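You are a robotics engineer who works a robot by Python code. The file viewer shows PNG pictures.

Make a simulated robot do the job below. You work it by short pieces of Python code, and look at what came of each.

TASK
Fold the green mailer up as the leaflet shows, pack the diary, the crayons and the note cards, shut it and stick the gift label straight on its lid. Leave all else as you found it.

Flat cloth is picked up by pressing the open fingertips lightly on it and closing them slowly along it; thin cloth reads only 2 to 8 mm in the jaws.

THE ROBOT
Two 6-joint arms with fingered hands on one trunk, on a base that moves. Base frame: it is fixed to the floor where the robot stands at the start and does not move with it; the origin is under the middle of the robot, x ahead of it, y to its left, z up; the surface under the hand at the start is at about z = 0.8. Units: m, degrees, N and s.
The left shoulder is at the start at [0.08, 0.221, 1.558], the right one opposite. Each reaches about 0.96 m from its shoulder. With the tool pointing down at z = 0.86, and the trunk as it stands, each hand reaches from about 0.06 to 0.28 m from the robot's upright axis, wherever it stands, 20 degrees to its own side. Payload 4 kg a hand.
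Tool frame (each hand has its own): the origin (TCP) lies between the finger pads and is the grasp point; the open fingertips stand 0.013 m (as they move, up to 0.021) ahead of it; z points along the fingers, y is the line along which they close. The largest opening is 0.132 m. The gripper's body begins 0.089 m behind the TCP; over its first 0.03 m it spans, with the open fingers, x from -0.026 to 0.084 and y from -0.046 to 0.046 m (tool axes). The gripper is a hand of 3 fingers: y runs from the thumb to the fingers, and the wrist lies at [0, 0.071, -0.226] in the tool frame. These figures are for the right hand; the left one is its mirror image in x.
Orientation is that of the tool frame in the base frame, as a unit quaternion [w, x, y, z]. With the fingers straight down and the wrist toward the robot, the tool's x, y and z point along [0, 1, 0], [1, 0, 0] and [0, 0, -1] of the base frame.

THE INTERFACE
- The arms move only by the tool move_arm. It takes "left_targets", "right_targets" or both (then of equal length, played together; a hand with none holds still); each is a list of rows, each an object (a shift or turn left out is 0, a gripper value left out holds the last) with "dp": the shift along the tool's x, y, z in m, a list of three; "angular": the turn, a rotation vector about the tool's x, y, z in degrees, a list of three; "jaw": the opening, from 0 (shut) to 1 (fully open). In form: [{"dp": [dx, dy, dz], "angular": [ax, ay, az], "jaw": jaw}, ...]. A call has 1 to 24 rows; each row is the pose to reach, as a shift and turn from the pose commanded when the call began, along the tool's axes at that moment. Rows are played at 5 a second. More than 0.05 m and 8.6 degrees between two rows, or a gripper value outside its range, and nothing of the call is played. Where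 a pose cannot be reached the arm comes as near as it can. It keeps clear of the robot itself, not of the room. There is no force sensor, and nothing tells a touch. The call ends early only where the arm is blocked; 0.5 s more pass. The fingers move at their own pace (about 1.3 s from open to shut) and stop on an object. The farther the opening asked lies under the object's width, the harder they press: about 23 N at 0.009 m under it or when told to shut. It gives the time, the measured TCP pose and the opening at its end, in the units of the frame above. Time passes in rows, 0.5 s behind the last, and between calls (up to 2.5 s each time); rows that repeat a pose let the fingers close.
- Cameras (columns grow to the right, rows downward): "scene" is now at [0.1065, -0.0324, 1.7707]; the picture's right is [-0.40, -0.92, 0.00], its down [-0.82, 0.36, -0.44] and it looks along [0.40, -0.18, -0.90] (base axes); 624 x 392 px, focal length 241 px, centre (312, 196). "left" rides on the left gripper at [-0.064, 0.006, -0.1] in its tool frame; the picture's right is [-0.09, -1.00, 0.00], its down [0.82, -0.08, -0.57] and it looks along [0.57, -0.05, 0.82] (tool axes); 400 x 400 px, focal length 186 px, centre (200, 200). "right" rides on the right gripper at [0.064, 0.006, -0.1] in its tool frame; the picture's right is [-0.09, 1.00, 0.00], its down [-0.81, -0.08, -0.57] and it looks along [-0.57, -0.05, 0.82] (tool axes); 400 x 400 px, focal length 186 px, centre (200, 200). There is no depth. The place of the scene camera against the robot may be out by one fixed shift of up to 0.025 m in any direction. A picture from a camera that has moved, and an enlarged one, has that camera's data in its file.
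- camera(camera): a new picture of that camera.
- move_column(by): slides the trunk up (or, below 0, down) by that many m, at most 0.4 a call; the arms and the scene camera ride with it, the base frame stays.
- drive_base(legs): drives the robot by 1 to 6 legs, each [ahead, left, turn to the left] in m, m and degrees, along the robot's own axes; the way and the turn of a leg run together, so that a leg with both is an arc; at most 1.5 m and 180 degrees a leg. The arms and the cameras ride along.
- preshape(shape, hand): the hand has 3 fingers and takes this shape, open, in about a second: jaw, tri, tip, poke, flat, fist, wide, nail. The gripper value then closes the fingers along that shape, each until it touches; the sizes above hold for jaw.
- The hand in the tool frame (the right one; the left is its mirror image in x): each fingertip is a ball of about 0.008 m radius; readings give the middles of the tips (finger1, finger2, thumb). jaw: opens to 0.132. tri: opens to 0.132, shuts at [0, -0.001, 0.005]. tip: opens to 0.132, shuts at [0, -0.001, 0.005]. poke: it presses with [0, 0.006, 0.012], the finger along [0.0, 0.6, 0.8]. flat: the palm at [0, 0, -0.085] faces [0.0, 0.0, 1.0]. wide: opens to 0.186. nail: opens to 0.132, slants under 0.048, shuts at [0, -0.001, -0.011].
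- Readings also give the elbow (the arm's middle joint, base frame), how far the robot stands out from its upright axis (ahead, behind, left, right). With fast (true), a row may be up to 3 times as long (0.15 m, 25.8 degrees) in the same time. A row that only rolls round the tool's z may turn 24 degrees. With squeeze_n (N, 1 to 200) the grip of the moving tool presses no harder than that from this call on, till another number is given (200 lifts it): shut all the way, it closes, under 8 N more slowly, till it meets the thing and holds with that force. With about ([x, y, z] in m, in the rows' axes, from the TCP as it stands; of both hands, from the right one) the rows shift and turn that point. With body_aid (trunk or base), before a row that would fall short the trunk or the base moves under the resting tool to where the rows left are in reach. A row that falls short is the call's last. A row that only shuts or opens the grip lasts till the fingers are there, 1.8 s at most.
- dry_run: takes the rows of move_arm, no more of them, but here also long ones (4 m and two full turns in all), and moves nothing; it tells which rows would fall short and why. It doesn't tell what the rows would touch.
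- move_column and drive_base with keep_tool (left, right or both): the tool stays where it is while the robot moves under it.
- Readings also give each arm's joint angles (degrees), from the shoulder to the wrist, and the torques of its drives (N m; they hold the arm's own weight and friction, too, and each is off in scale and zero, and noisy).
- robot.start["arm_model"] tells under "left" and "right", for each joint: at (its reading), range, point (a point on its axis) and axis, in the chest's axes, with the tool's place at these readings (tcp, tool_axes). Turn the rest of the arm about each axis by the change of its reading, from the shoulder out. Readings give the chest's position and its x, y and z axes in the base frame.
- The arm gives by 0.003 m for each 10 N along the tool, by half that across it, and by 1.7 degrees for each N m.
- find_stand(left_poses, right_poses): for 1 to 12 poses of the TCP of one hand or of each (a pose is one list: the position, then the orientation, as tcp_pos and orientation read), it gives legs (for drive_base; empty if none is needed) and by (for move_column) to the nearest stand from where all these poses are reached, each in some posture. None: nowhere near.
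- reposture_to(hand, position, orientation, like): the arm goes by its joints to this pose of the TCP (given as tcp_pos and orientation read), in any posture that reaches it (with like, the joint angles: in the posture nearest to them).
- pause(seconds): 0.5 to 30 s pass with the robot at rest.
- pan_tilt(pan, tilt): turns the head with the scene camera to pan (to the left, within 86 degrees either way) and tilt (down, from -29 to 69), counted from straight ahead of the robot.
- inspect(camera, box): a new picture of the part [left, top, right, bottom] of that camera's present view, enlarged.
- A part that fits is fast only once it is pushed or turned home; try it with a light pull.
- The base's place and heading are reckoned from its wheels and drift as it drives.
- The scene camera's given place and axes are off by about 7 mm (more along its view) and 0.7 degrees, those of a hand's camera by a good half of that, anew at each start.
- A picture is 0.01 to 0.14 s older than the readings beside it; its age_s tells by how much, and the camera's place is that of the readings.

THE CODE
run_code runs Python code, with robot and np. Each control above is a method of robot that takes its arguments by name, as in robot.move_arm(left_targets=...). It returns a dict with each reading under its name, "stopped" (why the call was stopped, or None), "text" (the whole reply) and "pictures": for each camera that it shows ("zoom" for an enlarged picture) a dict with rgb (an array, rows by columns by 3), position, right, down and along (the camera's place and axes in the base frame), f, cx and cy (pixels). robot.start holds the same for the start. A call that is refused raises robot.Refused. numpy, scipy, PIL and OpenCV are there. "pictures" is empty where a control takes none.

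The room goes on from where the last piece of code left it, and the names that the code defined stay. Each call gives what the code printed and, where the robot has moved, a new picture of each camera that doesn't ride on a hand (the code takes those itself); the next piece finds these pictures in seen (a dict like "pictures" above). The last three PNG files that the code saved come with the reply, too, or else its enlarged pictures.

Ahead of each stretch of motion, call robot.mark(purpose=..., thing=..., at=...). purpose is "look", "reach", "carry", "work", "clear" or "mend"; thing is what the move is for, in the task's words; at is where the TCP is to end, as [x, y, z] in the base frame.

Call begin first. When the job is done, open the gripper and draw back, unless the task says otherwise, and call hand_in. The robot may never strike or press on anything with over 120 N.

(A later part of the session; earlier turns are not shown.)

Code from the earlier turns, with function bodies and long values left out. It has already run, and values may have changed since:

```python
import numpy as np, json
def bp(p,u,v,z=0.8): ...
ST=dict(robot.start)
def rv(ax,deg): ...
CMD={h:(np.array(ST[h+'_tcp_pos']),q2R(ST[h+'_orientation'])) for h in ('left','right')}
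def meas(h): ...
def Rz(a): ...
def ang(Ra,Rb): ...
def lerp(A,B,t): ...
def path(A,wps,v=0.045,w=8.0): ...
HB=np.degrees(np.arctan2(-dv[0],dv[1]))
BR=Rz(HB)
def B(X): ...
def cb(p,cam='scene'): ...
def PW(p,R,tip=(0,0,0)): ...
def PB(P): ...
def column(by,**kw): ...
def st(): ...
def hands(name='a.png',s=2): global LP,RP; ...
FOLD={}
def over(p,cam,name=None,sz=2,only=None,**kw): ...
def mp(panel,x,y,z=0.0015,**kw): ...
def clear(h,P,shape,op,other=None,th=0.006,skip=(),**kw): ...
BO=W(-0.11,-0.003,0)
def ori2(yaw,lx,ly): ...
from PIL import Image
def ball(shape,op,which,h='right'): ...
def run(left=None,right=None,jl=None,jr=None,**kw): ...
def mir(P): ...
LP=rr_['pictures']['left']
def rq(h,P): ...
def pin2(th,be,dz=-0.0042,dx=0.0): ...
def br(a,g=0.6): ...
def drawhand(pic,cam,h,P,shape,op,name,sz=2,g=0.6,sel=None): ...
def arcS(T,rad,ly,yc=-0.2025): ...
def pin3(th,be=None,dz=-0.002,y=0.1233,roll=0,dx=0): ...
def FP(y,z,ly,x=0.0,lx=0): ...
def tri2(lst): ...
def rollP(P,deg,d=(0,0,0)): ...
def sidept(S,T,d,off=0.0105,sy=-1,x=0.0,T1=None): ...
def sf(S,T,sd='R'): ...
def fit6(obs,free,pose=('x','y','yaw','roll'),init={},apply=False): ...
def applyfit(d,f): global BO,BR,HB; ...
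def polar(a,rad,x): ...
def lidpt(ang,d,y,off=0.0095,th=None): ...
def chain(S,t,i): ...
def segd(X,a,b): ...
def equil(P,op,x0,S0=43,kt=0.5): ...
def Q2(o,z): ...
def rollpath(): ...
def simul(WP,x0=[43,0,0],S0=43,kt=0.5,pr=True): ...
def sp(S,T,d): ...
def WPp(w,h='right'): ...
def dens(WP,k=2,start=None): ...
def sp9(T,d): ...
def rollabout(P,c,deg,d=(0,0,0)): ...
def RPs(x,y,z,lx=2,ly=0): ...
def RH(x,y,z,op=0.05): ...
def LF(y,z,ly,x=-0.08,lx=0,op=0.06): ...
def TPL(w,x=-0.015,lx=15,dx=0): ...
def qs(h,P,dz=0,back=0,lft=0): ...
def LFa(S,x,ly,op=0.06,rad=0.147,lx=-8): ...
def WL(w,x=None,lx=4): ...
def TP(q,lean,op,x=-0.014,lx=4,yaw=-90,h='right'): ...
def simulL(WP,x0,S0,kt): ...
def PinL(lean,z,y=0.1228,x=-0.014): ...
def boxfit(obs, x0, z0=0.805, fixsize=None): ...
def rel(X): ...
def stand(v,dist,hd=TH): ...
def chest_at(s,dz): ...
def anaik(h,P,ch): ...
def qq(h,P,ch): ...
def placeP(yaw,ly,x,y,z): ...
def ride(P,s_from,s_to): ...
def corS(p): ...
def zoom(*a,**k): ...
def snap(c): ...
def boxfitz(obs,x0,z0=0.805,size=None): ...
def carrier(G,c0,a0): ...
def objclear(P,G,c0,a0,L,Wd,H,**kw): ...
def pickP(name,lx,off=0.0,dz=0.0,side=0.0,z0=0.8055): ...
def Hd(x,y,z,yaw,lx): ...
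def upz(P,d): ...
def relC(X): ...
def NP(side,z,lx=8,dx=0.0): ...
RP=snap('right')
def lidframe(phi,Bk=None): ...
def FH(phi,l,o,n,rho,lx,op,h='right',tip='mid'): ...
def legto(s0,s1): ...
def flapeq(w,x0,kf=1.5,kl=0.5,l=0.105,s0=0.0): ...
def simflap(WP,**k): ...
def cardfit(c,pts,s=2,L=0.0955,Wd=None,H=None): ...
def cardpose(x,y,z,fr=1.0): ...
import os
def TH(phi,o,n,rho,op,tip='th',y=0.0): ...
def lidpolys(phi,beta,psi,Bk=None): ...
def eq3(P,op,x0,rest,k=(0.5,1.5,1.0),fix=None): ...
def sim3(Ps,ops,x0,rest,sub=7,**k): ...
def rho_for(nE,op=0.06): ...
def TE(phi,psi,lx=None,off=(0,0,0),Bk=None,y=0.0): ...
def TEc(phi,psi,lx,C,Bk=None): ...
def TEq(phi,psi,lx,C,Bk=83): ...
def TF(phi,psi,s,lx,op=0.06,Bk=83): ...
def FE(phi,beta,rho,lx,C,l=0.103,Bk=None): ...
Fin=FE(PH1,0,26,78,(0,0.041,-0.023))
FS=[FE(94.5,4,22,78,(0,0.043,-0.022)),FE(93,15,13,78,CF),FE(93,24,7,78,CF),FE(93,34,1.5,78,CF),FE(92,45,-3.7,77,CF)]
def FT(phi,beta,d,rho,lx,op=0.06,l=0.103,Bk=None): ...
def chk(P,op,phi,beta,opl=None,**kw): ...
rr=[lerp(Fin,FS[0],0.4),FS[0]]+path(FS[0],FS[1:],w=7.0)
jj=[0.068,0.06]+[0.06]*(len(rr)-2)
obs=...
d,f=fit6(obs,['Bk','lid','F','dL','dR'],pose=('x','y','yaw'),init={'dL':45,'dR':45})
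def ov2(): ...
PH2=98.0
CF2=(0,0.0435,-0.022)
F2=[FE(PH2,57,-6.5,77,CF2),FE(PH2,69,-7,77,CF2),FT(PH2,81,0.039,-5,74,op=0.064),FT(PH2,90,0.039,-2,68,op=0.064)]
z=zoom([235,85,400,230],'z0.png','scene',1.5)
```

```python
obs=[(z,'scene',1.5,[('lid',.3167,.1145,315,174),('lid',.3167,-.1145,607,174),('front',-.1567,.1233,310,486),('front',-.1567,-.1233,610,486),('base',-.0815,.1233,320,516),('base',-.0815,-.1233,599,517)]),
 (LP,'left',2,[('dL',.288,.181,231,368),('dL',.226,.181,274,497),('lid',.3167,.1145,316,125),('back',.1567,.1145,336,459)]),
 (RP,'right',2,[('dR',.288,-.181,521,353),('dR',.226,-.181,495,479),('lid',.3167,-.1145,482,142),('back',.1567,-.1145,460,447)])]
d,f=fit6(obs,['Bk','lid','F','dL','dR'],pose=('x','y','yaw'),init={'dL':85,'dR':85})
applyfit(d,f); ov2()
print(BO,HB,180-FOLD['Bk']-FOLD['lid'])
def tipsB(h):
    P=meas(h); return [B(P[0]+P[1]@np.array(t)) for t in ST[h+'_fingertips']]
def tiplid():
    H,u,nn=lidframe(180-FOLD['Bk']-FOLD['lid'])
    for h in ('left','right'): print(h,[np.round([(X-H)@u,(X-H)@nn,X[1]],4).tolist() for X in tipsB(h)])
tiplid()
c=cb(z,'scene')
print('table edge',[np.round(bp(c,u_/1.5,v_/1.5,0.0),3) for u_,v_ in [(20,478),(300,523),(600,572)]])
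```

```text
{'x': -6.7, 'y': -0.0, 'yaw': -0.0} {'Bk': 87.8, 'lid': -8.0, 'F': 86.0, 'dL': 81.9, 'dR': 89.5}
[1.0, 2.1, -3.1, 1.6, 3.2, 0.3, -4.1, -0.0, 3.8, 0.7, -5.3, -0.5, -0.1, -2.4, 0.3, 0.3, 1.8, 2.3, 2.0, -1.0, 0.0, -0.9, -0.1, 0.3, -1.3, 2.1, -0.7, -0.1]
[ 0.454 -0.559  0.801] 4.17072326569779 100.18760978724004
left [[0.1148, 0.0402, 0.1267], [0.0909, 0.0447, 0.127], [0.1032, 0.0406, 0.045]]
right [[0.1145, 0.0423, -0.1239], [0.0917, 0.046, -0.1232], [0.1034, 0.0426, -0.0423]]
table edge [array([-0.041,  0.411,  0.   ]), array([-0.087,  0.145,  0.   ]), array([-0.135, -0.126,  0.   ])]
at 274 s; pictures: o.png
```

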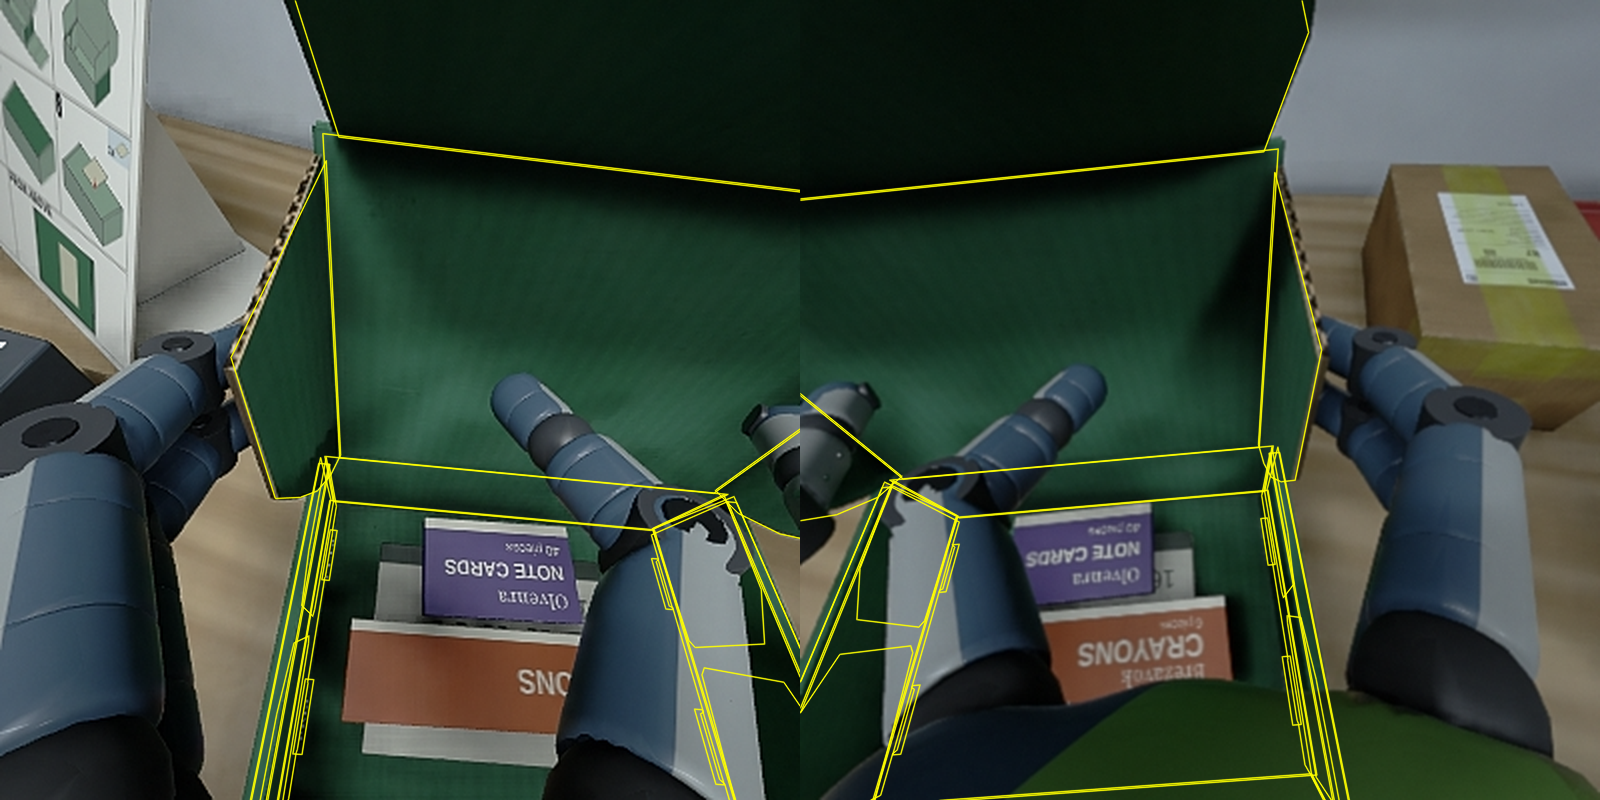

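```python
def arcpose(h,P0,phi0,phi,dlx,dy,dl,dn=0,Hh=None,drho=0,op=0.064):
    p,R=PB(P0); t=p+R@ball('jaw',op,'ff')
    Hh=np.array([0.084,0,0.075]) if Hh is None else Hh
    Q=rv([0,-1,0],phi0-phi); a=np.radians(phi); u=np.array([-np.cos(a),0,np.sin(a)]); nn=np.array([-np.sin(a),0,-np.cos(a)])
    t2=Hh+Q@(t-Hh)+dl*u+dn*nn+np.array([0,dy,0])
    s=1 if h=='right' else -1
    R2=rv([0,-1,0],dlx)@R
    if drho: R2=rv(R2[:,0],-drho*1)@R2
    return PW(t2,R2,ball('jaw',op,'ff'))
PHA=180-FOLD['Bk']-FOLD['lid']; A0={h:CMD[h] for h in CMD}
# check the sense of drho
Pt=arcpose('right',A0['right'],PHA,PHA,0,0,0,drho=10); print(np.round(PB(Pt)[1][:,2],3),np.round(PB(A0['right'])[1][:,2],3))
Pt=arcpose('left',A0['left'],PHA,PHA,0,0,0,drho=10); print(np.round(PB(Pt)[1][:,2],3),np.round(PB(A0['left'])[1][:,2],3))
steps=[(97,3,0.5,-0.0005),(91,9,1,-0.001),(84,16,1,-0.0015),(77,22.5,1,-0.002),(70,28,1,-0.003)]
AL=[arcpose('left',A0['left'],PHA,ph,dx,-0.0105*k,dl) for ph,dx,k,dl in steps]
AR=[arcpose('right',A0['right'],PHA,ph,dx,0.005*k,dl) for ph,dx,k,dl in steps]
for (ph,*_),P,Q in zip(steps,AR,AL):
    k=dict(lid=180-FOLD['Bk']-ph,dL=96,dR=96)
    print(ph,np.round(PB(P)[0],4),qs('right',P),clear('right',P,'jaw',0.064,other=('left',Q,'jaw',0.064),th=0.01,skip=('dR',),**k),np.round(PB(Q)[0],4),qs('left',Q),clear('left',Q,'jaw',0.064,th=0.01,skip=('dL',),**k))
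for ph in (55,42):
    P=arcpose('right',A0['right'],PHA,ph,28,0.005,-0.008); Q=arcpose('left',A0['left'],PHA,ph,28,-0.0105,-0.008); k=dict(lid=180-FOLD['Bk']-ph,dL=96,dR=96)
    print(ph,np.round(PB(P)[0],4),qs('right',P),clear('right',P,'jaw',0.064,other=('left',Q,'jaw',0.064),th=0.02,skip=('dR',),**k))
```

```text
[ 0.907 -0.208 -0.366] [ 0.927 -0.035 -0.374]
[ 0.907  0.208 -0.366] [ 0.927  0.035 -0.374]
97 [ 0.0518 -0.0823  0.1833] [-9, 106, -35, 50] ['HAND thprox-thprox 21'] [0.0518 0.0796 0.1833] [-8, 106, -33, 53] []
91 [ 0.0407 -0.0798  0.1789] [-11, 104, -28, 34] ['HAND thprox-thprox 13'] [0.0407 0.0744 0.1789] [-11, 103, -26, 37] []
84 [ 0.0284 -0.0798  0.1723] [-13, 100, -24, 6] ['HAND thprox-thprox 13'] [0.0284 0.0744 0.1723] [-12, 99, -21, 7] []
77 [ 0.0171 -0.0798  0.1644] [-14, 95, -25, -24] ['HAND thprox-thprox 13'] [0.0171 0.0744 0.1644] [-13, 94, -22, -26] []
70 [ 0.007  -0.0798  0.1547] [-13, 89, -29, -45] ['HAND thprox-thprox 13'] [0.007  0.0744 0.1547] [-13, 88, -27, -49] []
55 [-0.0083 -0.0798  0.1289] [-14, 85, -32, -53] ['front-block 9', 'front-f2prox 19', 'sR-f2prox 19', 'tR-f2prox 19', 'iR-f2prox 18', 'HAND thprox-thprox 13']
42 [-0.0183 -0.0798  0.1075] [-14, 80, -35, -59] ['front-f2prox -2', 'front-thprox 10', 'front-f2mid 12', 'tuck-cam 17', 'eFR-f2prox 1', 'eFR-f2mid 7', 'eFR-f2dist 10', 'sR-f2prox -2', 'sR-f2mid 2', 'sR-f2dist 7', 'tR-f2prox -2', 'tR-f2mid 3', 'tR-f2dist 7', 'iR-f2prox -1', 'iR-f2mid 5', 'iR-f2dist 8', 'HAND thprox-thprox 13']
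at 274 s; pictures: none, as the robot has not moved
```

```python
steps=[(98,2,0.5,-0.0005,-3),(93,7,1,-0.001,-6),(87,13,1,-0.0015,-9),(81,18,1,-0.002,-10),(76,22,1,-0.003,-10)]
AL=[arcpose('left',A0['left'],PHA,ph,dx,-0.0105*k,dl,drho=dr) for ph,dx,k,dl,dr in steps]
AR=[arcpose('right',A0['right'],PHA,ph,dx,0.005*k,dl,drho=dr) for ph,dx,k,dl,dr in steps]
for (ph,*_),P,Q in zip(steps,AR,AL):
    k=dict(lid=180-FOLD['Bk']-ph,dL=96,dR=96)
    print(ph,np.round(PB(P)[0],4),qs('right',P),clear('right',P,'jaw',0.064,other=('left',Q,'jaw',0.064),th=0.01,skip=('dR',),**k),qs('left',Q))
robot.mark(purpose='work',thing='lid of the mailer',at=[float(t) for t in AR[-1][0]])
r=run(left=AL,right=AR)
hands('a.png',2); st()
z=zoom([235,85,400,230],'z0.png','scene',1.5)
```

```text
98 [ 0.0518 -0.0826  0.1846] [-8, 106, -40, 47] ['HAND thprox-thprox 27'] [-8, 106, -38, 49]
93 [ 0.0403 -0.0804  0.1814] [-11, 105, -39, 31] ['HAND thprox-thprox 25'] [-10, 104, -36, 33]
87 [ 0.0274 -0.0809  0.1761] [-12, 101, -40, 13] ['HAND thprox-thprox 32'] [-12, 101, -38, 13]
81 [ 0.0166 -0.0811  0.1693] [-14, 98, -41, -2] ['HAND thprox-thprox 34'] [-13, 98, -38, -2]
76 [ 0.0088 -0.0811  0.1623] [-14, 95, -42, -14] ['HAND thprox-thprox 34'] [-14, 95, -39, -14]
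left pos [ 0.457  -0.4822  0.9655] err [-0.0003  0.0007  0.0022] angerr 0.2 open 0.0632 q [-9.3, -14.4, 0.0, 95.6, 101.1, -39.5, -14.2]
right pos [ 0.469  -0.639   0.9639] err [0.0003 0.0002 0.0006] angerr 0.2 open 0.0637 q [-7.7, -14.4, 0.0, 95.4, 100.6, -41.1, -14.0]
left B [0.0086 0.0764 0.1645] tips [[-0.0112, 0.04, 0.0054], [0.0121, 0.039, 0.0044], [-0.0006, -0.0409, 0.0036]] tq [-2.23, 3.1, -1.79, 8.47, 0.51, -0.7, 0.03]
right B [ 0.0092 -0.0809  0.1629] tips [[0.0122, 0.0408, 0.0061], [-0.0117, 0.0394, 0.0049], [0.0011, -0.0405, 0.0039]] tq [-0.43, 4.6, -2.86, 8.35, 0.14, -0.67, -0.06]
at 276 s; pictures: scene, a.png, z0.png
```

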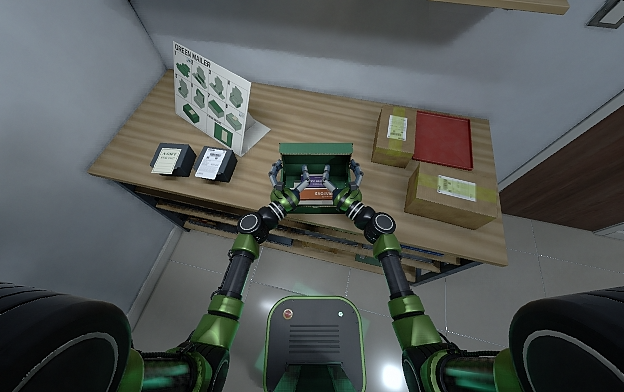

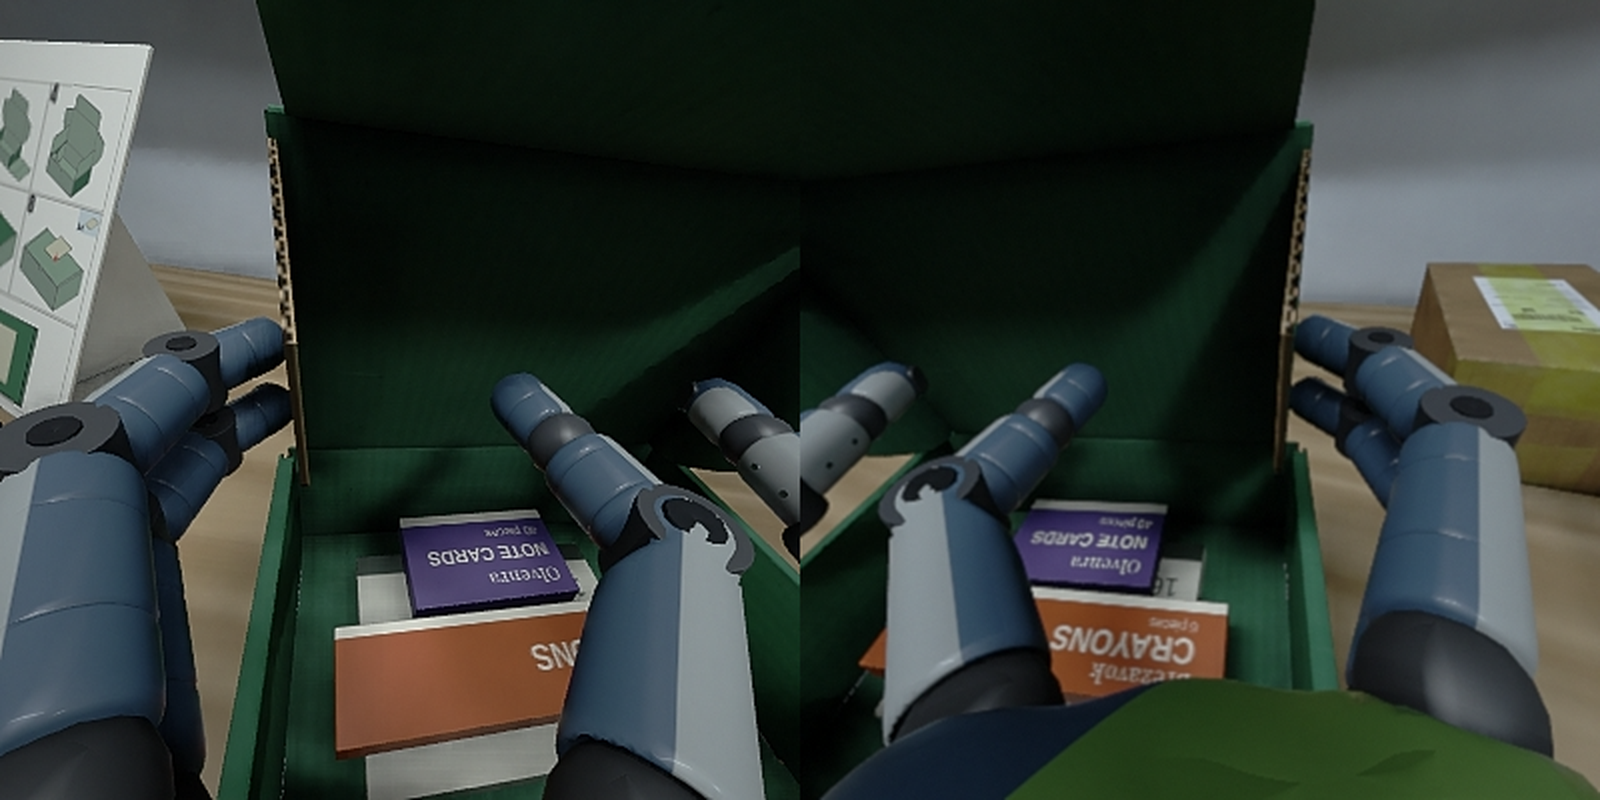

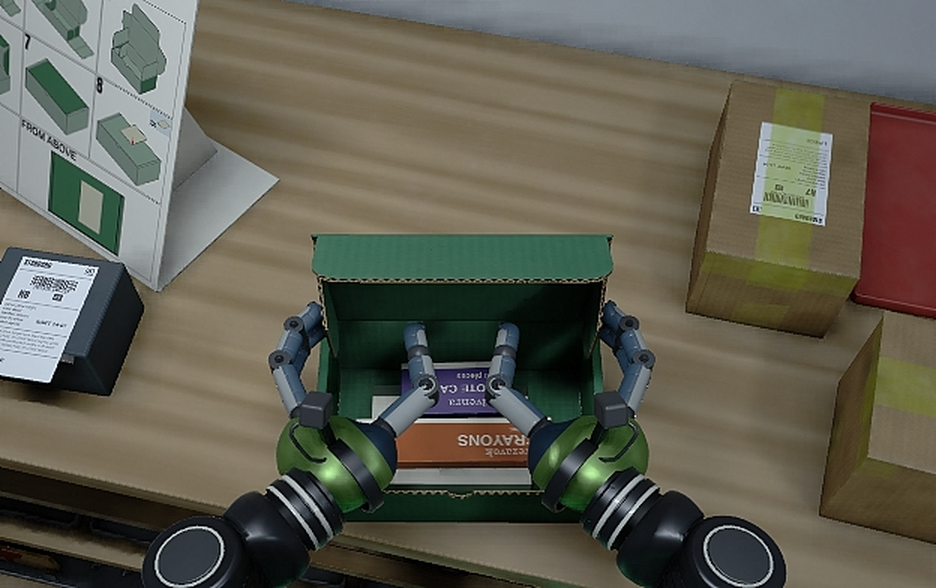

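```python
obs=[(z,'scene',1.5,[('lid',.3167,.1145,312,235),('lid',.3167,-.1145,612,236),('front',-.1567,0.03,426,491),('base',-.0815,0.03,429,520),('tuck',.3865,0,462,281)]),
 (LP,'left',2,[('dL',.288,.181,291,345),('dL',.226,.181,305,484),('lid',.3167,.1145,267,110),('back',.1567,.1145,298,449),('base',.0815,.117,301,532)]),
 (RP,'right',2,[('dR',.288,-.181,486,335),('dR',.226,-.181,478,469),('lid',.3167,-.1145,511,124),('back',.1567,-.1145,486,443)])]
d,f=fit6(obs,['Bk','lid','dL','dR','tuck'],pose=('x','y'),init={'dL':95,'dR':95,'lid':15})
applyfit(d,f); ov2()
print(BO,HB,180-FOLD['Bk']-FOLD['lid']); tiplid()
```

```text
{'x': -3.9, 'y': -1.2} {'Bk': 86.4, 'lid': 15.0, 'dL': 97.1, 'dR': 96.7, 'tuck': 54.3}
[0.8, 2.3, -1.3, 1.0, -0.6, -0.9, -1.7, 0.1, 0.5, 0.0, -0.3, -2.2, 0.2, 0.3, 0.3, -1.2, 2.9, -0.2, 2.0, 1.0, 0.2, -1.3, -0.1, -0.1, -0.3, 1.0, -1.1, -0.8]
[ 0.4502 -0.5605  0.801 ] 4.17072326569779 78.61083911075451
left [[0.1096, 0.0421, 0.1165], [0.087, 0.0478, 0.1156], [0.1018, 0.0568, 0.0366]]
right [[0.1087, 0.0409, -0.1193], [0.0856, 0.0469, -0.118], [0.1006, 0.0562, -0.039]]
at 276 s; pictures: o.png
```

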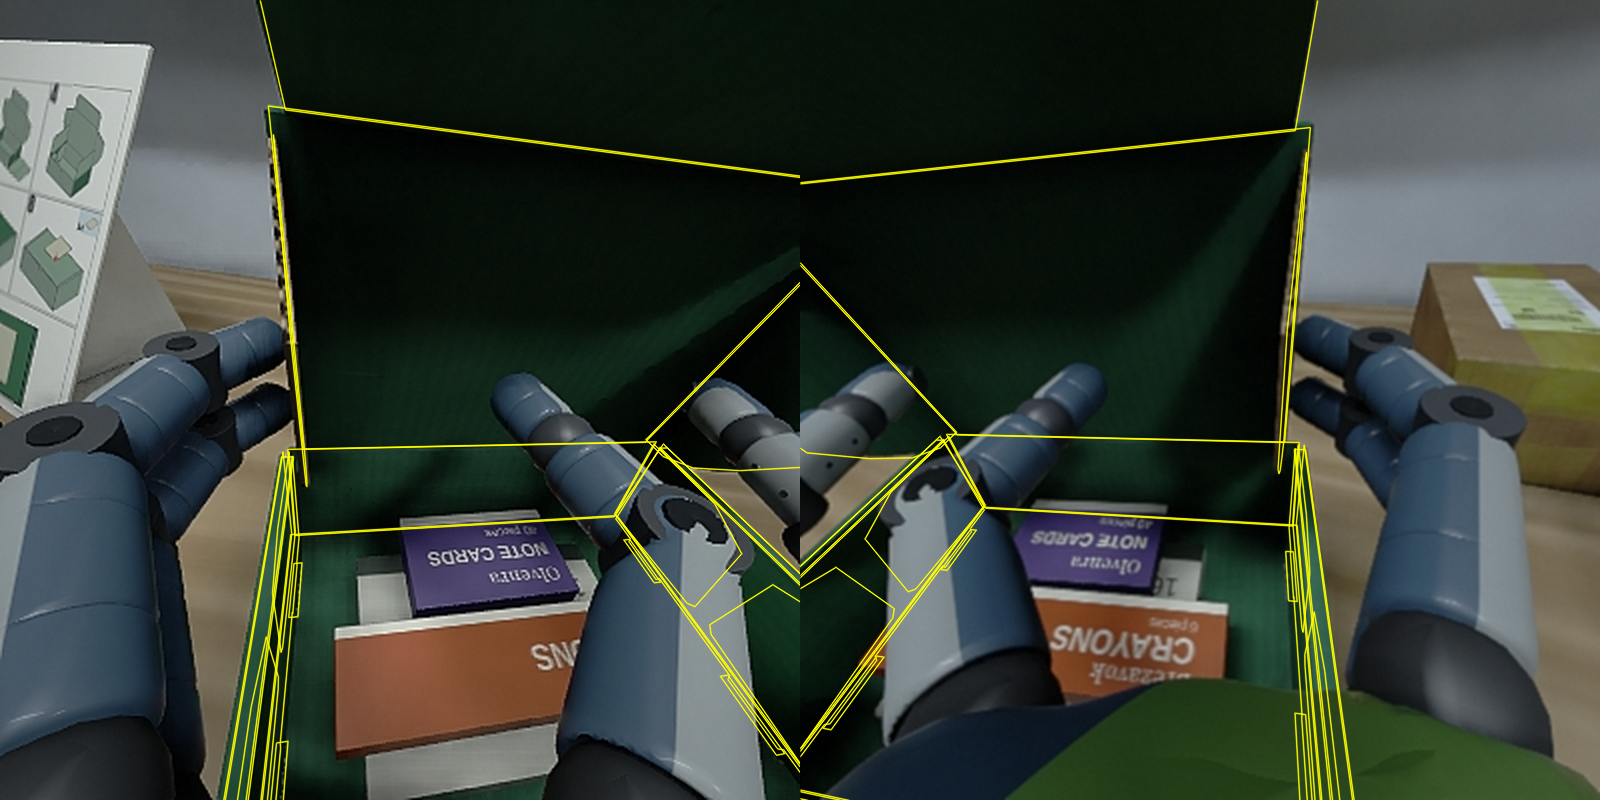

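```python
def arc1(h,P0,phi0,phi,dlx,dl,drho=0,dy=0,Hh=np.array([0.090,0,0.075]),op=0.064,roll=0):
    p,R=PB(P0); tp=ball('jaw',op,'f1',h); t=p+R@tp
    Q=rv([0,-1,0],phi0-phi); a=np.radians(phi); u=np.array([-np.cos(a),0,np.sin(a)])
    t2=Hh+Q@(t-Hh)+dl*u+np.array([0,dy,0]); R2=rv([0,-1,0],dlx)@R
    if drho: R2=rv(R2[:,0],-drho)@R2
    return PW(t2,R2,tp)
PHB=180-FOLD['Bk']-FOLD['lid']; B0={h:CMD[h] for h in CMD}
for dlx,drho in ((0,0),(-5,-5),(-10,-10),(-15,-14)):
    P=arc1('right',B0['right'],PHB,42,dlx,-0.003,drho); Q=arc1('left',B0['left'],PHB,42,dlx,-0.003,drho); k=dict(lid=180-FOLD['Bk']-42,dL=96,dR=96)
    print(dlx,drho,np.round(PB(P)[0],4),qs('right',P),clear('right',P,'jaw',0.064,other=('left',Q,'jaw',0.064),th=0.02,skip=('dR','eFR','tR','iR'),**k))
    for bk in (0.04,0.08,0.11):
        P2=(P[0]+BR@np.array([-bk,0,0]),P[1]); print('   ',bk,qs('right',P2),qs('right',P2,0.06),qs('right',P2,0,0.05))
for lx in (20,30,40,50):
    print(lx,[qs('right',PW([x,-0.03,z_],ori2(0,lx,0))) for x,z_ in ((-0.06,0.21),(-0.04,0.17),(-0.06,0.11),(-0.08,0.07))])
```

```text
0 0 [-0.0311 -0.0798  0.1009] [-17, 86, -44, -31] ['front-f2prox 3', 'front-thprox 10', 'front-f2mid 13', 'sR-f2prox 1', 'sR-f2mid 2', 'sR-f2dist 3', 'HAND thprox-thprox 34']
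    0.04 [-22, 90, -43, -34] [-17, 74, -48, -46] [-15, 85, -44, -30]
    0.08 [-27, 93, -42, -38] [-22, 77, -48, -50] [-21, 89, -43, -33]
    0.11 [-31, 95, -41, -43] [-25, 79, -47, -53] [-25, 91, -43, -36]
-5 -5 [-0.0354 -0.0809  0.1022] [-17, 90, -51, -16] ['front-f2prox 11', 'front-thprox 18', 'front-f2mid 18', 'sR-f2dist 4', 'sR-f2mid 5', 'sR-f2tip 5']
    0.04 [-23, 94, -50, -18] [-18, 79, -53, -31] [-16, 89, -51, -16]
    0.08 [-28, 97, -50, -21] [-23, 82, -53, -33] [-22, 93, -50, -18]
    0.11 [-32, 99, -49, -24] [-27, 84, -53, -36] [-26, 96, -50, -20]
-10 -10 [-0.0395 -0.0822  0.1041] [-17, 93, -59, -5] ['front-f2prox 18', 'sR-f2dist 5', 'sR-f2tip 6', 'sR-f2mid 7']
    0.04 [-23, 97, -59, -7] [-19, 83, -60, -18] [-16, 92, -59, -4]
    0.08 [-28, 100, -60, -9] [-24, 86, -61, -20] [-21, 96, -59, -6]
    0.11 [-33, 102, -60, -12] [-28, 88, -61, -22] [-26, 99, -59, -8]
-15 -14 [-0.0426 -0.0835  0.1064] [-16, 95, -66, 4] ['sR-f2dist 6', 'sR-f2tip 6', 'sR-f2mid 9']
    0.04 [-22, 99, -67, 3] [-18, 86, -67, -8] [-15, 94, -66, 5]
    0.08 [-28, 103, -68, 0] [-24, 89, -68, -10] [-21, 98, -67, 3]
    0.11 [-32, 105, -69, -2] [-28, 92, -69, -12] [-25, 101, -67, 1]
20 [None, None, None, None]
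30 [None, None, None, [2, 102, -113, 30]]
40 [None, None, [0, 109, -109, 30], [-3, 106, -103, 31]]
50 [[0, 123, -115, 30], [0, 116, -108, 29], [-5, 111, -98, 31], [-8, 108, -91, 34]]
at 276 s; pictures: none, as the robot has not moved
```

```python
Pa=arc1('right',B0['right'],PHB,43,-5,-0.003,-5); Pb=(Pa[0]+BR@np.array([-0.09,0,0.0]),Pa[1])
keyR={'arc':Pa,'wd':Pb,'t1':PW([-0.06,-0.03,0.21],ori2(0,40,0)),'t2':PW([-0.04,-0.03,0.17],ori2(0,35,0)),'t3':PW([-0.05,-0.03,0.12],ori2(0,30,0)),'t4':PW([-0.08,-0.02,0.07],ori2(0,35,0))}
keyL={'bs':PW([0.11,0.06,0.06],ori2(90,0,25)),'bs2':PW([0.12,0.07,0.06],ori2(150,0,30)),'lab':(np.array([0.52,0.0,0.875]),Rz(-14)@ori2(0,70,0)),'put':PW([-0.04,-0.02,0.08],ori2(0,70,0))}
for dz,bk in ((0.08,0),(0.14,0),(0.18,0),(0.06,0.08),(0.10,0.06),(0.12,0.10),(0.0,0.12)):
    print(dz,bk,{k:qs('right',P,dz,bk) for k,P in keyR.items()}); print('      ',{k:qs('left',P,dz,bk) for k,P in keyL.items()})
print(ST['chest'] if 'chest' in ST else [k for k in ST])
```

```text
0.08 0 {'arc': [-11, 69, -55, -33], 'wd': [-23, 78, -54, -37], 't1': [1, 111, -112, 30], 't2': [5, 101, -111, 28], 't3': [6, 93, -107, 27], 't4': [0, 90, -94, 31]}
       {'bs': None, 'bs2': [35, 29, -43, 113], 'lab': None, 'put': [-2, 80, -58, 54]}
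0.14 0 {'arc': [-2, 46, -60, -48], 'wd': [-15, 58, -60, -50], 't1': [-1, 103, -102, 30], 't2': [4, 92, -101, 27], 't3': [6, 82, -97, 26], 't4': [2, 78, -84, 31]}
       {'bs': None, 'bs2': None, 'lab': None, 'put': [2, 64, -48, 60]}
0.18 0 {'arc': None, 'wd': [-6, 38, -66, -60], 't1': [-1, 97, -96, 30], 't2': [5, 85, -94, 27], 't3': [8, 74, -90, 26], 't4': [4, 68, -76, 30]}
       {'bs': None, 'bs2': None, 'lab': None, 'put': [7, 50, -40, 67]}
0.06 0.08 {'arc': [-1, 63, -54, -28], 'wd': [-14, 76, -53, -29], 't1': [12, 101, -113, 24], 't2': [17, 89, -110, 23], 't3': [17, 80, -107, 23], 't4': [11, 80, -96, 26]}
       {'bs': None, 'bs2': None, 'lab': None, 'put': [7, 73, -57, 45]}
0.1 0.06 {'arc': [1, 53, -57, -38], 'wd': [-13, 67, -56, -38], 't1': [8, 99, -107, 26], 't2': [13, 87, -105, 24], 't3': [14, 78, -102, 23], 't4': [9, 76, -90, 27]}
       {'bs': None, 'bs2': None, 'lab': None, 'put': [6, 67, -51, 50]}
0.12 0.1 {'arc': [14, 30, -61, -48], 'wd': [-4, 54, -58, -42], 't1': [13, 89, -103, 23], 't2': [19, 76, -99, 22], 't3': [21, 64, -95, 21], 't4': [16, 63, -84, 24]}
       {'bs': None, 'bs2': None, 'lab': None, 'put': [14, 53, -44, 49]}
0.0 0.12 {'arc': [1, 73, -52, -14], 'wd': [-13, 87, -51, -14], 't1': None, 't2': None, 't3': [24, 80, -114, 22], 't4': [17, 82, -104, 24]}
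       {'bs': None, 'bs2': None, 'lab': None, 'put': [10, 79, -65, 38]}
['stopped', 'text', 'time_s', 'left_tcp_pos', 'left_orientation', 'left_opening', 'left_shape', 'left_fingertips', 'left_joint angles', 'left_joint torques', 'left_elbow', 'right_tcp_pos', 'right_orientation', 'right_opening', 'right_shape', 'right_fingertips', 'right_joint angles', 'right_joint torques', 'right_elbow', 'trunk travel left (down, up)', 'robot x, y, heading', 'stands out', 'chest position', 'chest axes', 'head pan, tilt', 'pictures', 'arm_model', "left joints allow a turn about the tool's z of", "right joints allow a turn about the tool's z of", 'right hand out of reach, approached as far as the arm can', 'taken']
at 276 s; pictures: none, as the robot has not moved
```

```python
k=dict(lid=180-FOLD['Bk']-43,dL=90,dR=90)
for dz in (0.07,0.09,0.11):
    for yaw,lx,ly in ((90,15,20),(90,25,20),(90,30,30),(110,25,25),(120,20,30)):
        P=PW([0.108,0.06,0.056],ori2(yaw,lx,ly),ball('jaw',0.02,'f2','left'))
        print(dz,yaw,lx,ly,qs('left',P,dz),clear('left',P,'jaw',0.02,th=0.008,**k) if dz==0.07 else '')
    print({k_:qs('right',P,dz) for k_,P in keyR.items()})
print(ST['trunk travel left (down, up)'],ST['chest position'])
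```

```text
0.07 90 15 20 [34, 35, -70, 60] ['back-f2mid 5', 'back-f2prox 6', 'lid-f2mid 5', 'lid-f2prox 6']
0.07 90 25 20 [26, 47, -67, 54] ['back-f2mid 0', 'back-f2prox 1', 'back-f2dist 7', 'lid-f2prox 0', 'lid-f2mid 1', 'lid-f2dist 7', 'dL-f2prox 3', 'dL-f2mid 6']
0.07 90 30 30 [29, 37, -73, 38] ['back-f2prox -6', 'back-f2mid -3', 'back-f2dist 8', 'lid-f2prox -5', 'lid-block -3', 'lid-f2mid -2', 'eBL-f2prox 2', 'eBL-f2mid 5', 'sL-f2prox 5', 'sL-f2mid 8', 'tL-f2prox 3', 'tL-f2mid 6', 'iL-f2prox 3', 'iL-f2mid 6', 'dL-f2prox -4', 'dL-f2mid -1']
0.07 110 25 25 [25, 45, -60, 61] ['back-f2mid -8', 'back-f2prox -7', 'back-f2dist 3', 'lid-f2prox -10', 'lid-f2mid -8', 'lid-f2dist 6', 'eBL-f2prox 6', 'sL-f2prox 7', 'tL-f2prox 2', 'tL-f2mid 5', 'iL-f2prox 3', 'iL-f2mid 6', 'dL-f2prox -5', 'dL-f2mid -2']
0.07 120 20 30 [29, 37, -59, 67] ['back-f2mid -9', 'back-f2prox -9', 'back-f2dist 2', 'lid-f2prox -12', 'lid-f2mid -9', 'lid-f2dist 6', 'eBL-f2prox 3', 'eBL-f2mid 6', 'eBL-f1prox 8', 'sL-f2prox 5', 'sL-f2mid 8', 'tL-f2prox 0', 'tL-f2mid 3', 'tL-f1prox 3', 'iL-f2prox 0', 'iL-f2mid 3', 'dL-f2prox -7', 'dL-f2mid -4', 'dL-f1prox 7']
{'arc': [-12, 72, -54, -31], 'wd': [-24, 81, -53, -35], 't1': [2, 112, -114, 30], 't2': [5, 102, -112, 28], 't3': [6, 94, -109, 27], 't4': [0, 92, -96, 31]}
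0.09 90 15 20 [40, 20, -66, 51] 
0.09 90 25 20 [28, 39, -65, 48] 
0.09 90 30 30 [34, 23, -72, 29] 
0.09 110 25 25 [28, 36, -59, 54] 
0.09 120 20 30 [34, 23, -59, 57] 
{'arc': [-10, 66, -55, -35], 'wd': [-22, 75, -55, -39], 't1': [1, 110, -111, 30], 't2': [5, 99, -109, 27], 't3': [6, 91, -106, 27], 't4': [0, 88, -93, 31]}
0.11 90 15 20 None 
0.11 90 25 20 [33, 27, -62, 41] 
0.11 90 30 30 None 
0.11 110 25 25 [34, 21, -59, 43] 
0.11 120 20 30 None 
{'arc': [-7, 59, -57, -40], 'wd': [-19, 69, -57, -43], 't1': [0, 107, -107, 30], 't2': [5, 97, -106, 27], 't3': [6, 88, -102, 27], 't4': [1, 84, -89, 31]}
[-0.68, 0.16] [-0.1019, -0.596, 1.4278]
at 276 s; pictures: none, as the robot has not moved
```

```python
robot.mark(purpose='work',thing='lid of the mailer',at=[float(t) for t in Pa[0]])
r=column(0.075,keep_tool='both')
st(); tiplid()
for h in CMD: print(h,ST[h+'_joint angles'],ang(meas(h)[1],CMD[h][1]))
hands('a.png',2); ov2()
```

```text
left [-0.0002  0.0001  0.0008]
right [-0.0002 -0.0014 -0.0007]
left B [0.0126 0.077  0.1631] tips [[-0.0112, 0.04, 0.0054], [0.0112, 0.0404, 0.0048], [-0.0006, -0.0409, 0.0036]] tq [-0.75, 5.25, -2.27, 8.79, 0.2, -1.09, -0.05]
right B [ 0.0125 -0.0812  0.1616] tips [[0.0119, 0.0403, 0.0049], [-0.0114, 0.041, 0.0051], [0.0011, -0.0405, 0.0039]] tq [0.22, 5.77, -2.93, 8.34, -0.06, -0.75, -0.09]
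left [[0.1083, 0.0423, 0.1159], [0.0864, 0.0472, 0.1163], [0.1004, 0.057, 0.036]]
right [[0.1076, 0.043, -0.1205], [0.0847, 0.0474, -0.1212], [0.0994, 0.057, -0.0406]]
left [-9.4, -10.0, 0.0, 78.3, 115.2, -43.5, -32.8] 0.1905308050071073
right [-7.5, -10.0, 0.0, 78.1, 113.7, -45.1, -31.9] 0.15498323363523545
at 278 s; pictures: scene, a.png, o.png
```

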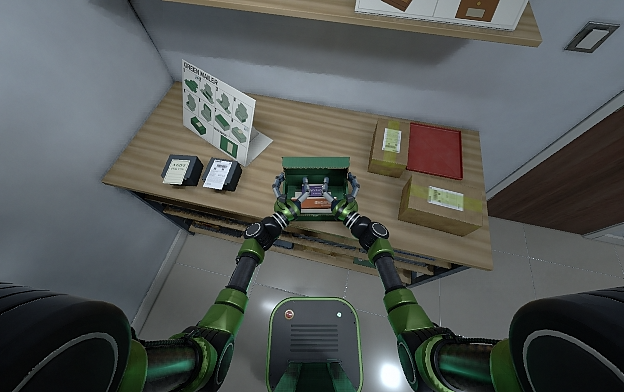

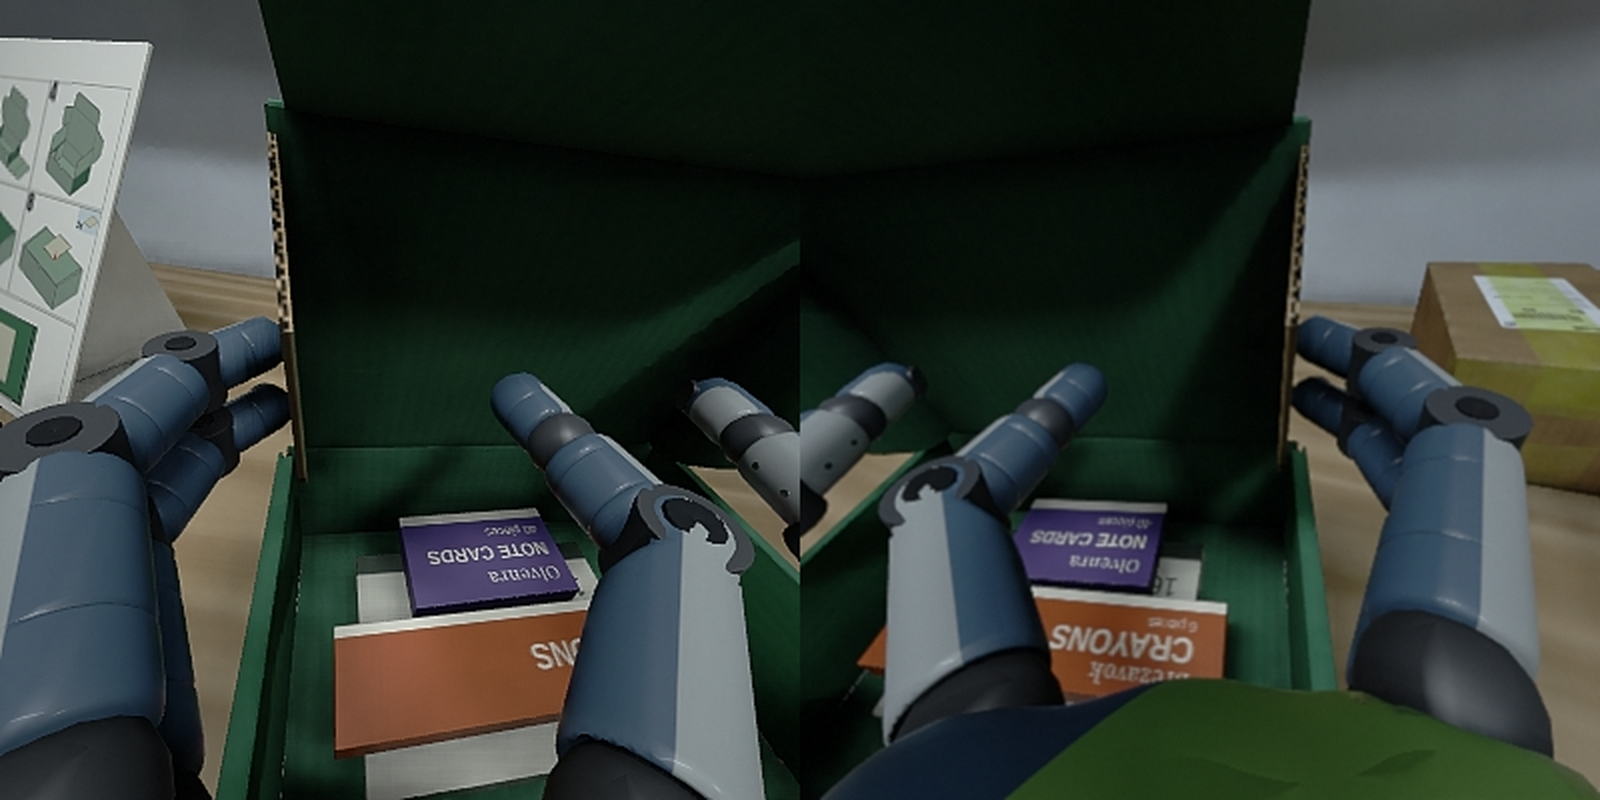

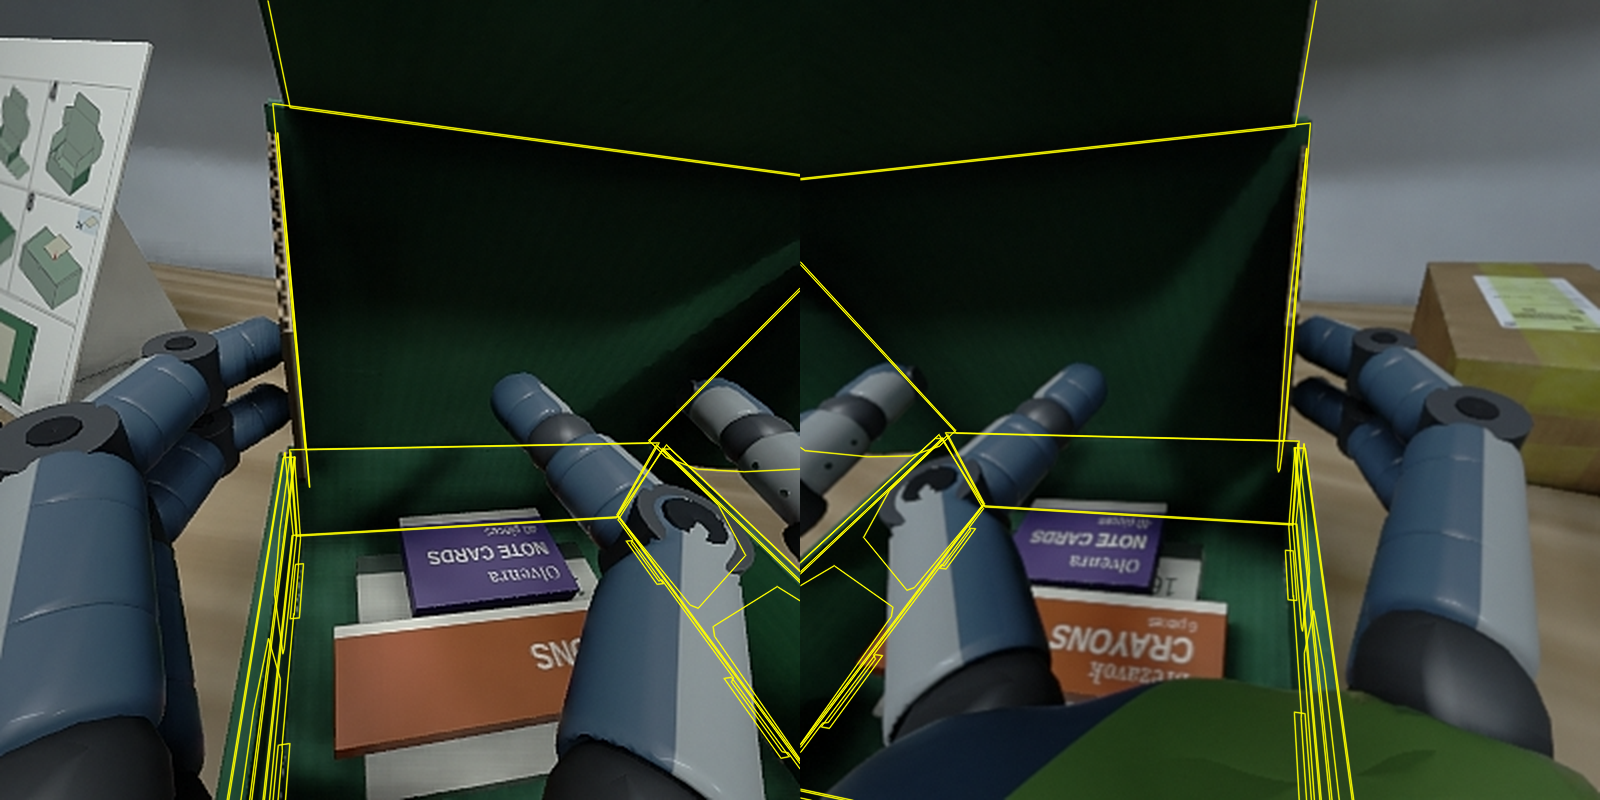

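```python
B0={h:CMD[h] for h in CMD}
phs=[73,66,59,52,46,42]
fr=[(PHB-p)/(PHB-42) for p in phs]
AR=[arc1('right',B0['right'],PHB,p,-4*t,-0.002*t,-5*t,dy=0.0015*min(1,3*t)) for p,t in zip(phs,fr)]
AL=[arc1('left',B0['left'],PHB,p,-4*t,-0.002*t,-5*t,dy=-0.001*min(1,3*t)) for p,t in zip(phs,fr)]
for ph,P,Q in zip(phs,AR,AL):
    k=dict(lid=180-FOLD['Bk']-ph,dL=96,dR=96)
    print(ph,np.round(PB(P)[0],4),qs('right',P),clear('right',P,'jaw',0.064,other=('left',Q,'jaw',0.064),th=0.01,skip=('dR','eFR','tR','iR'),**k),qs('left',Q))
r=run(left=AL,right=AR)
hands('a.png',2); st()
z=zoom([245,115,390,240],'z0.png','scene',1.5)
```

```text
73 [ 0.0028 -0.0793  0.1551] [-10, 77, -46, -32] ['HAND thprox-thprox 35'] [-10, 77, -44, -33]
66 [-0.0085 -0.0787  0.145 ] [-11, 77, -48, -32] ['HAND thprox-thprox 36'] [-11, 77, -46, -33]
59 [-0.0184 -0.0789  0.1337] [-12, 75, -50, -32] ['HAND thprox-thprox 38'] [-11, 75, -47, -33]
52 [-0.0268 -0.0791  0.1214] [-12, 74, -52, -33] [] [-12, 73, -49, -34]
46 [-0.0327 -0.0793  0.1103] [-11, 71, -53, -34] [] [-11, 71, -51, -35]
42 [-0.036  -0.0794  0.1026] [-11, 70, -54, -34] ['front-f2prox 10', 'sR-f2mid 4', 'sR-f2dist 4', 'sR-f2tip 7'] [-11, 70, -52, -35]
left pos [ 0.4087 -0.4862  0.9053] err [0.     0.0002 0.0017] angerr 0.2 open 0.0639 q [-6.7, -11.7, 0.0, 70.8, 114.0, -52.0, -35.2]
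right pos [ 0.4213 -0.6422  0.9019] err [ 0.0013  0.0001 -0.0017] angerr 0.3 open 0.0632 q [-4.7, -11.4, 0.0, 70.3, 112.5, -53.7, -34.7]
left B [-0.036   0.0771  0.1043] tips [[-0.0112, 0.04, 0.0054], [0.0112, 0.0404, 0.0048], [-0.0006, -0.0409, 0.0036]] tq [-0.34, 4.33, -2.3, 7.1, 0.59, -0.78, -0.01]
right B [-0.0347 -0.0794  0.1009] tips [[0.0116, 0.0383, 0.0052], [-0.0113, 0.0404, 0.0056], [0.0011, -0.0405, 0.0039]] tq [1.51, 5.94, -2.58, 7.47, 0.28, -0.7, -0.2]
at 280 s; pictures: scene, a.png, z0.png
```

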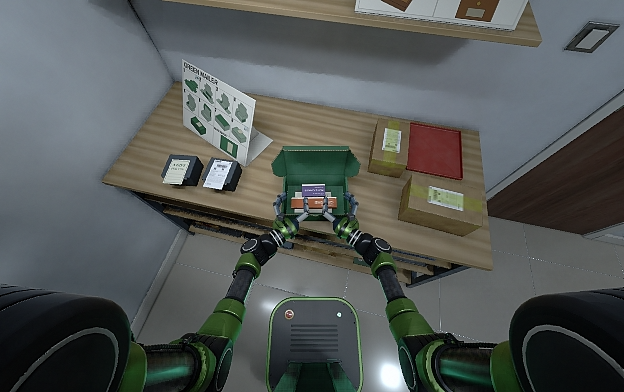

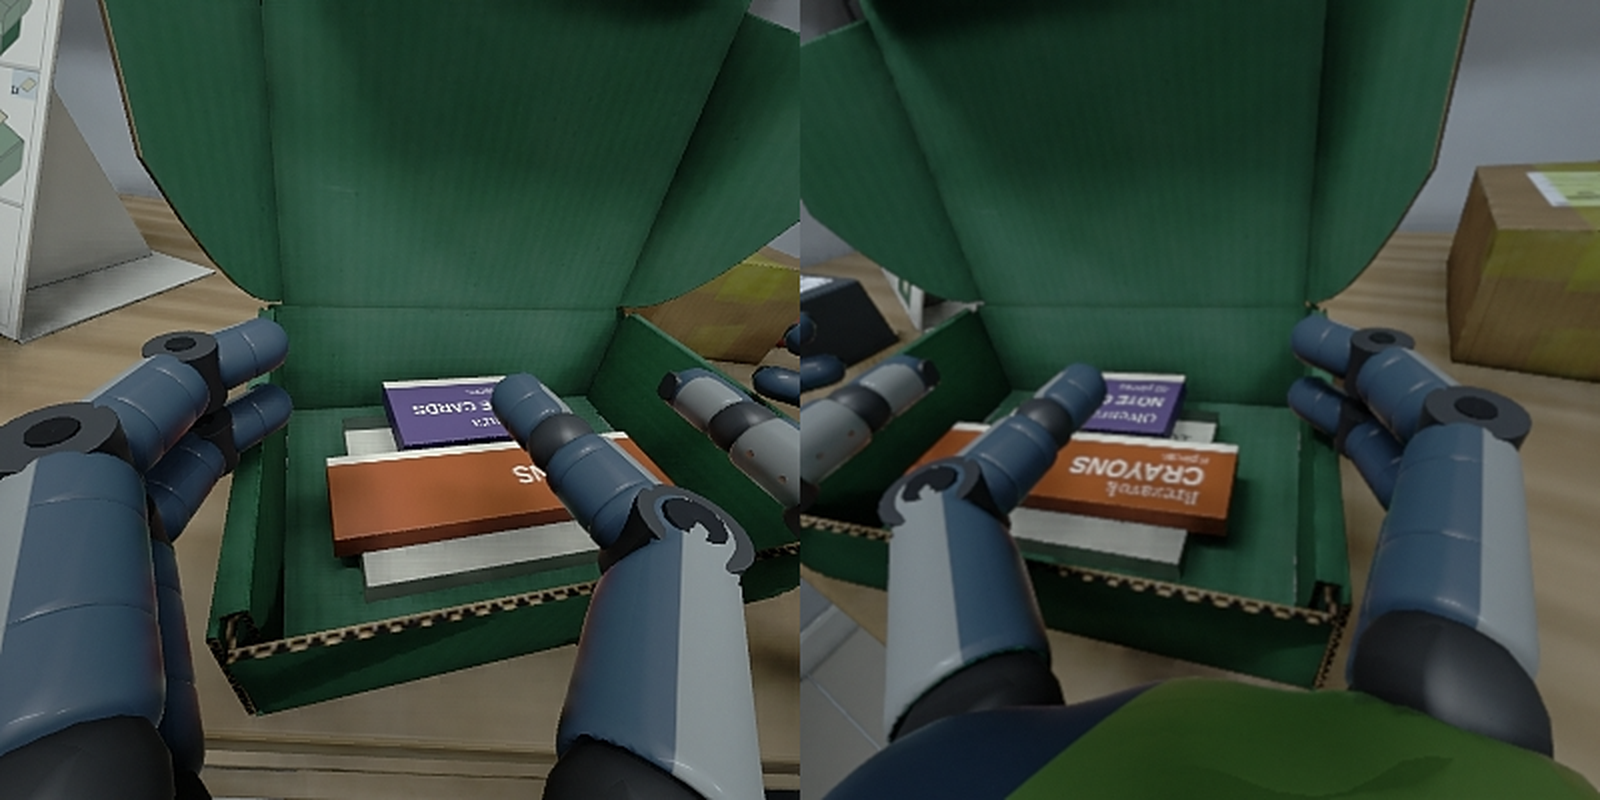

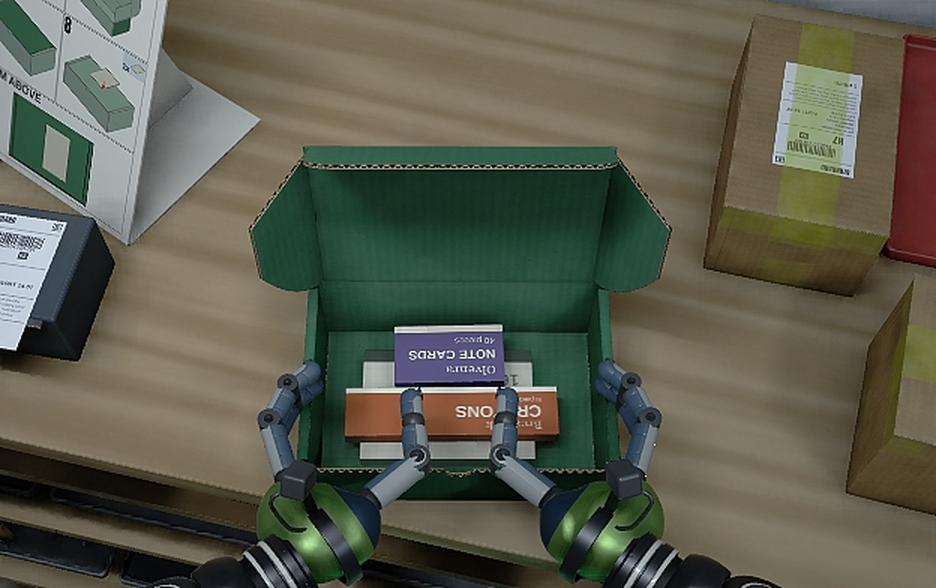

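```python
obs=[(z,'scene',1.5,[('lid',.3167,.1145,304,148),('lid',.3167,-.1145,616,148),('dL',.288,.181,250,231),('dR',.288,-.181,670,231),('dL',.226,.181,260,279),('dR',.226,-.181,660,280),('front',-.1567,0.0,459,469),('tuck',.3865,0,460,167)]),
 (LP,'left',2,[('dL',.226,.181,140,157),('back',.1567,.1145,281,304),('back',.1567,-.1145,620,308),('front',-.1567,.1233,226,657),('base',-.0815,.1233,256,714)]),
 (RP,'right',2,[('dR',.226,-.181,636,167),('back',.1567,-.1145,508,304),('back',.1567,.1145,183,304),('front',-.1567,-.1233,538,620)])]
d,f=fit6(obs,['Bk','lid','dL','dR','tuck','F'],pose=('x','y','yaw'),init={'dL':50,'dR':50,'lid':3})
applyfit(d,f); ov2(); over(z,'scene','b.png',2,only=['lid','tuck','dL','dR','front','back','tL','tR'])
print(BO,HB,180-FOLD['Bk']-FOLD['lid'])
```

```text
{'x': -4.1, 'y': 0.9, 'yaw': -0.4} {'Bk': 84.6, 'lid': -0.8, 'dL': 52.6, 'dR': 51.0, 'tuck': 55.1, 'F': 86.0}
[0.3, 0.5, -1.6, 1.4, -0.9, -2.1, 0.7, -1.7, 0.2, 1.8, -1.7, 1.4, -1.6, 3.0, -0.3, -0.0, 0.8, 0.1, 2.9, 1.4, -1.7, 2.0, 0.5, -0.3, 3.7, -0.3, 0.6, -0.4, -2.0, 0.6, 2.3, 0.2, -0.6, -1.3]
[ 0.446  -0.5599  0.801 ] 3.7679299730017712 96.19334314786964
at 280 s; pictures: o.png, b.png
```

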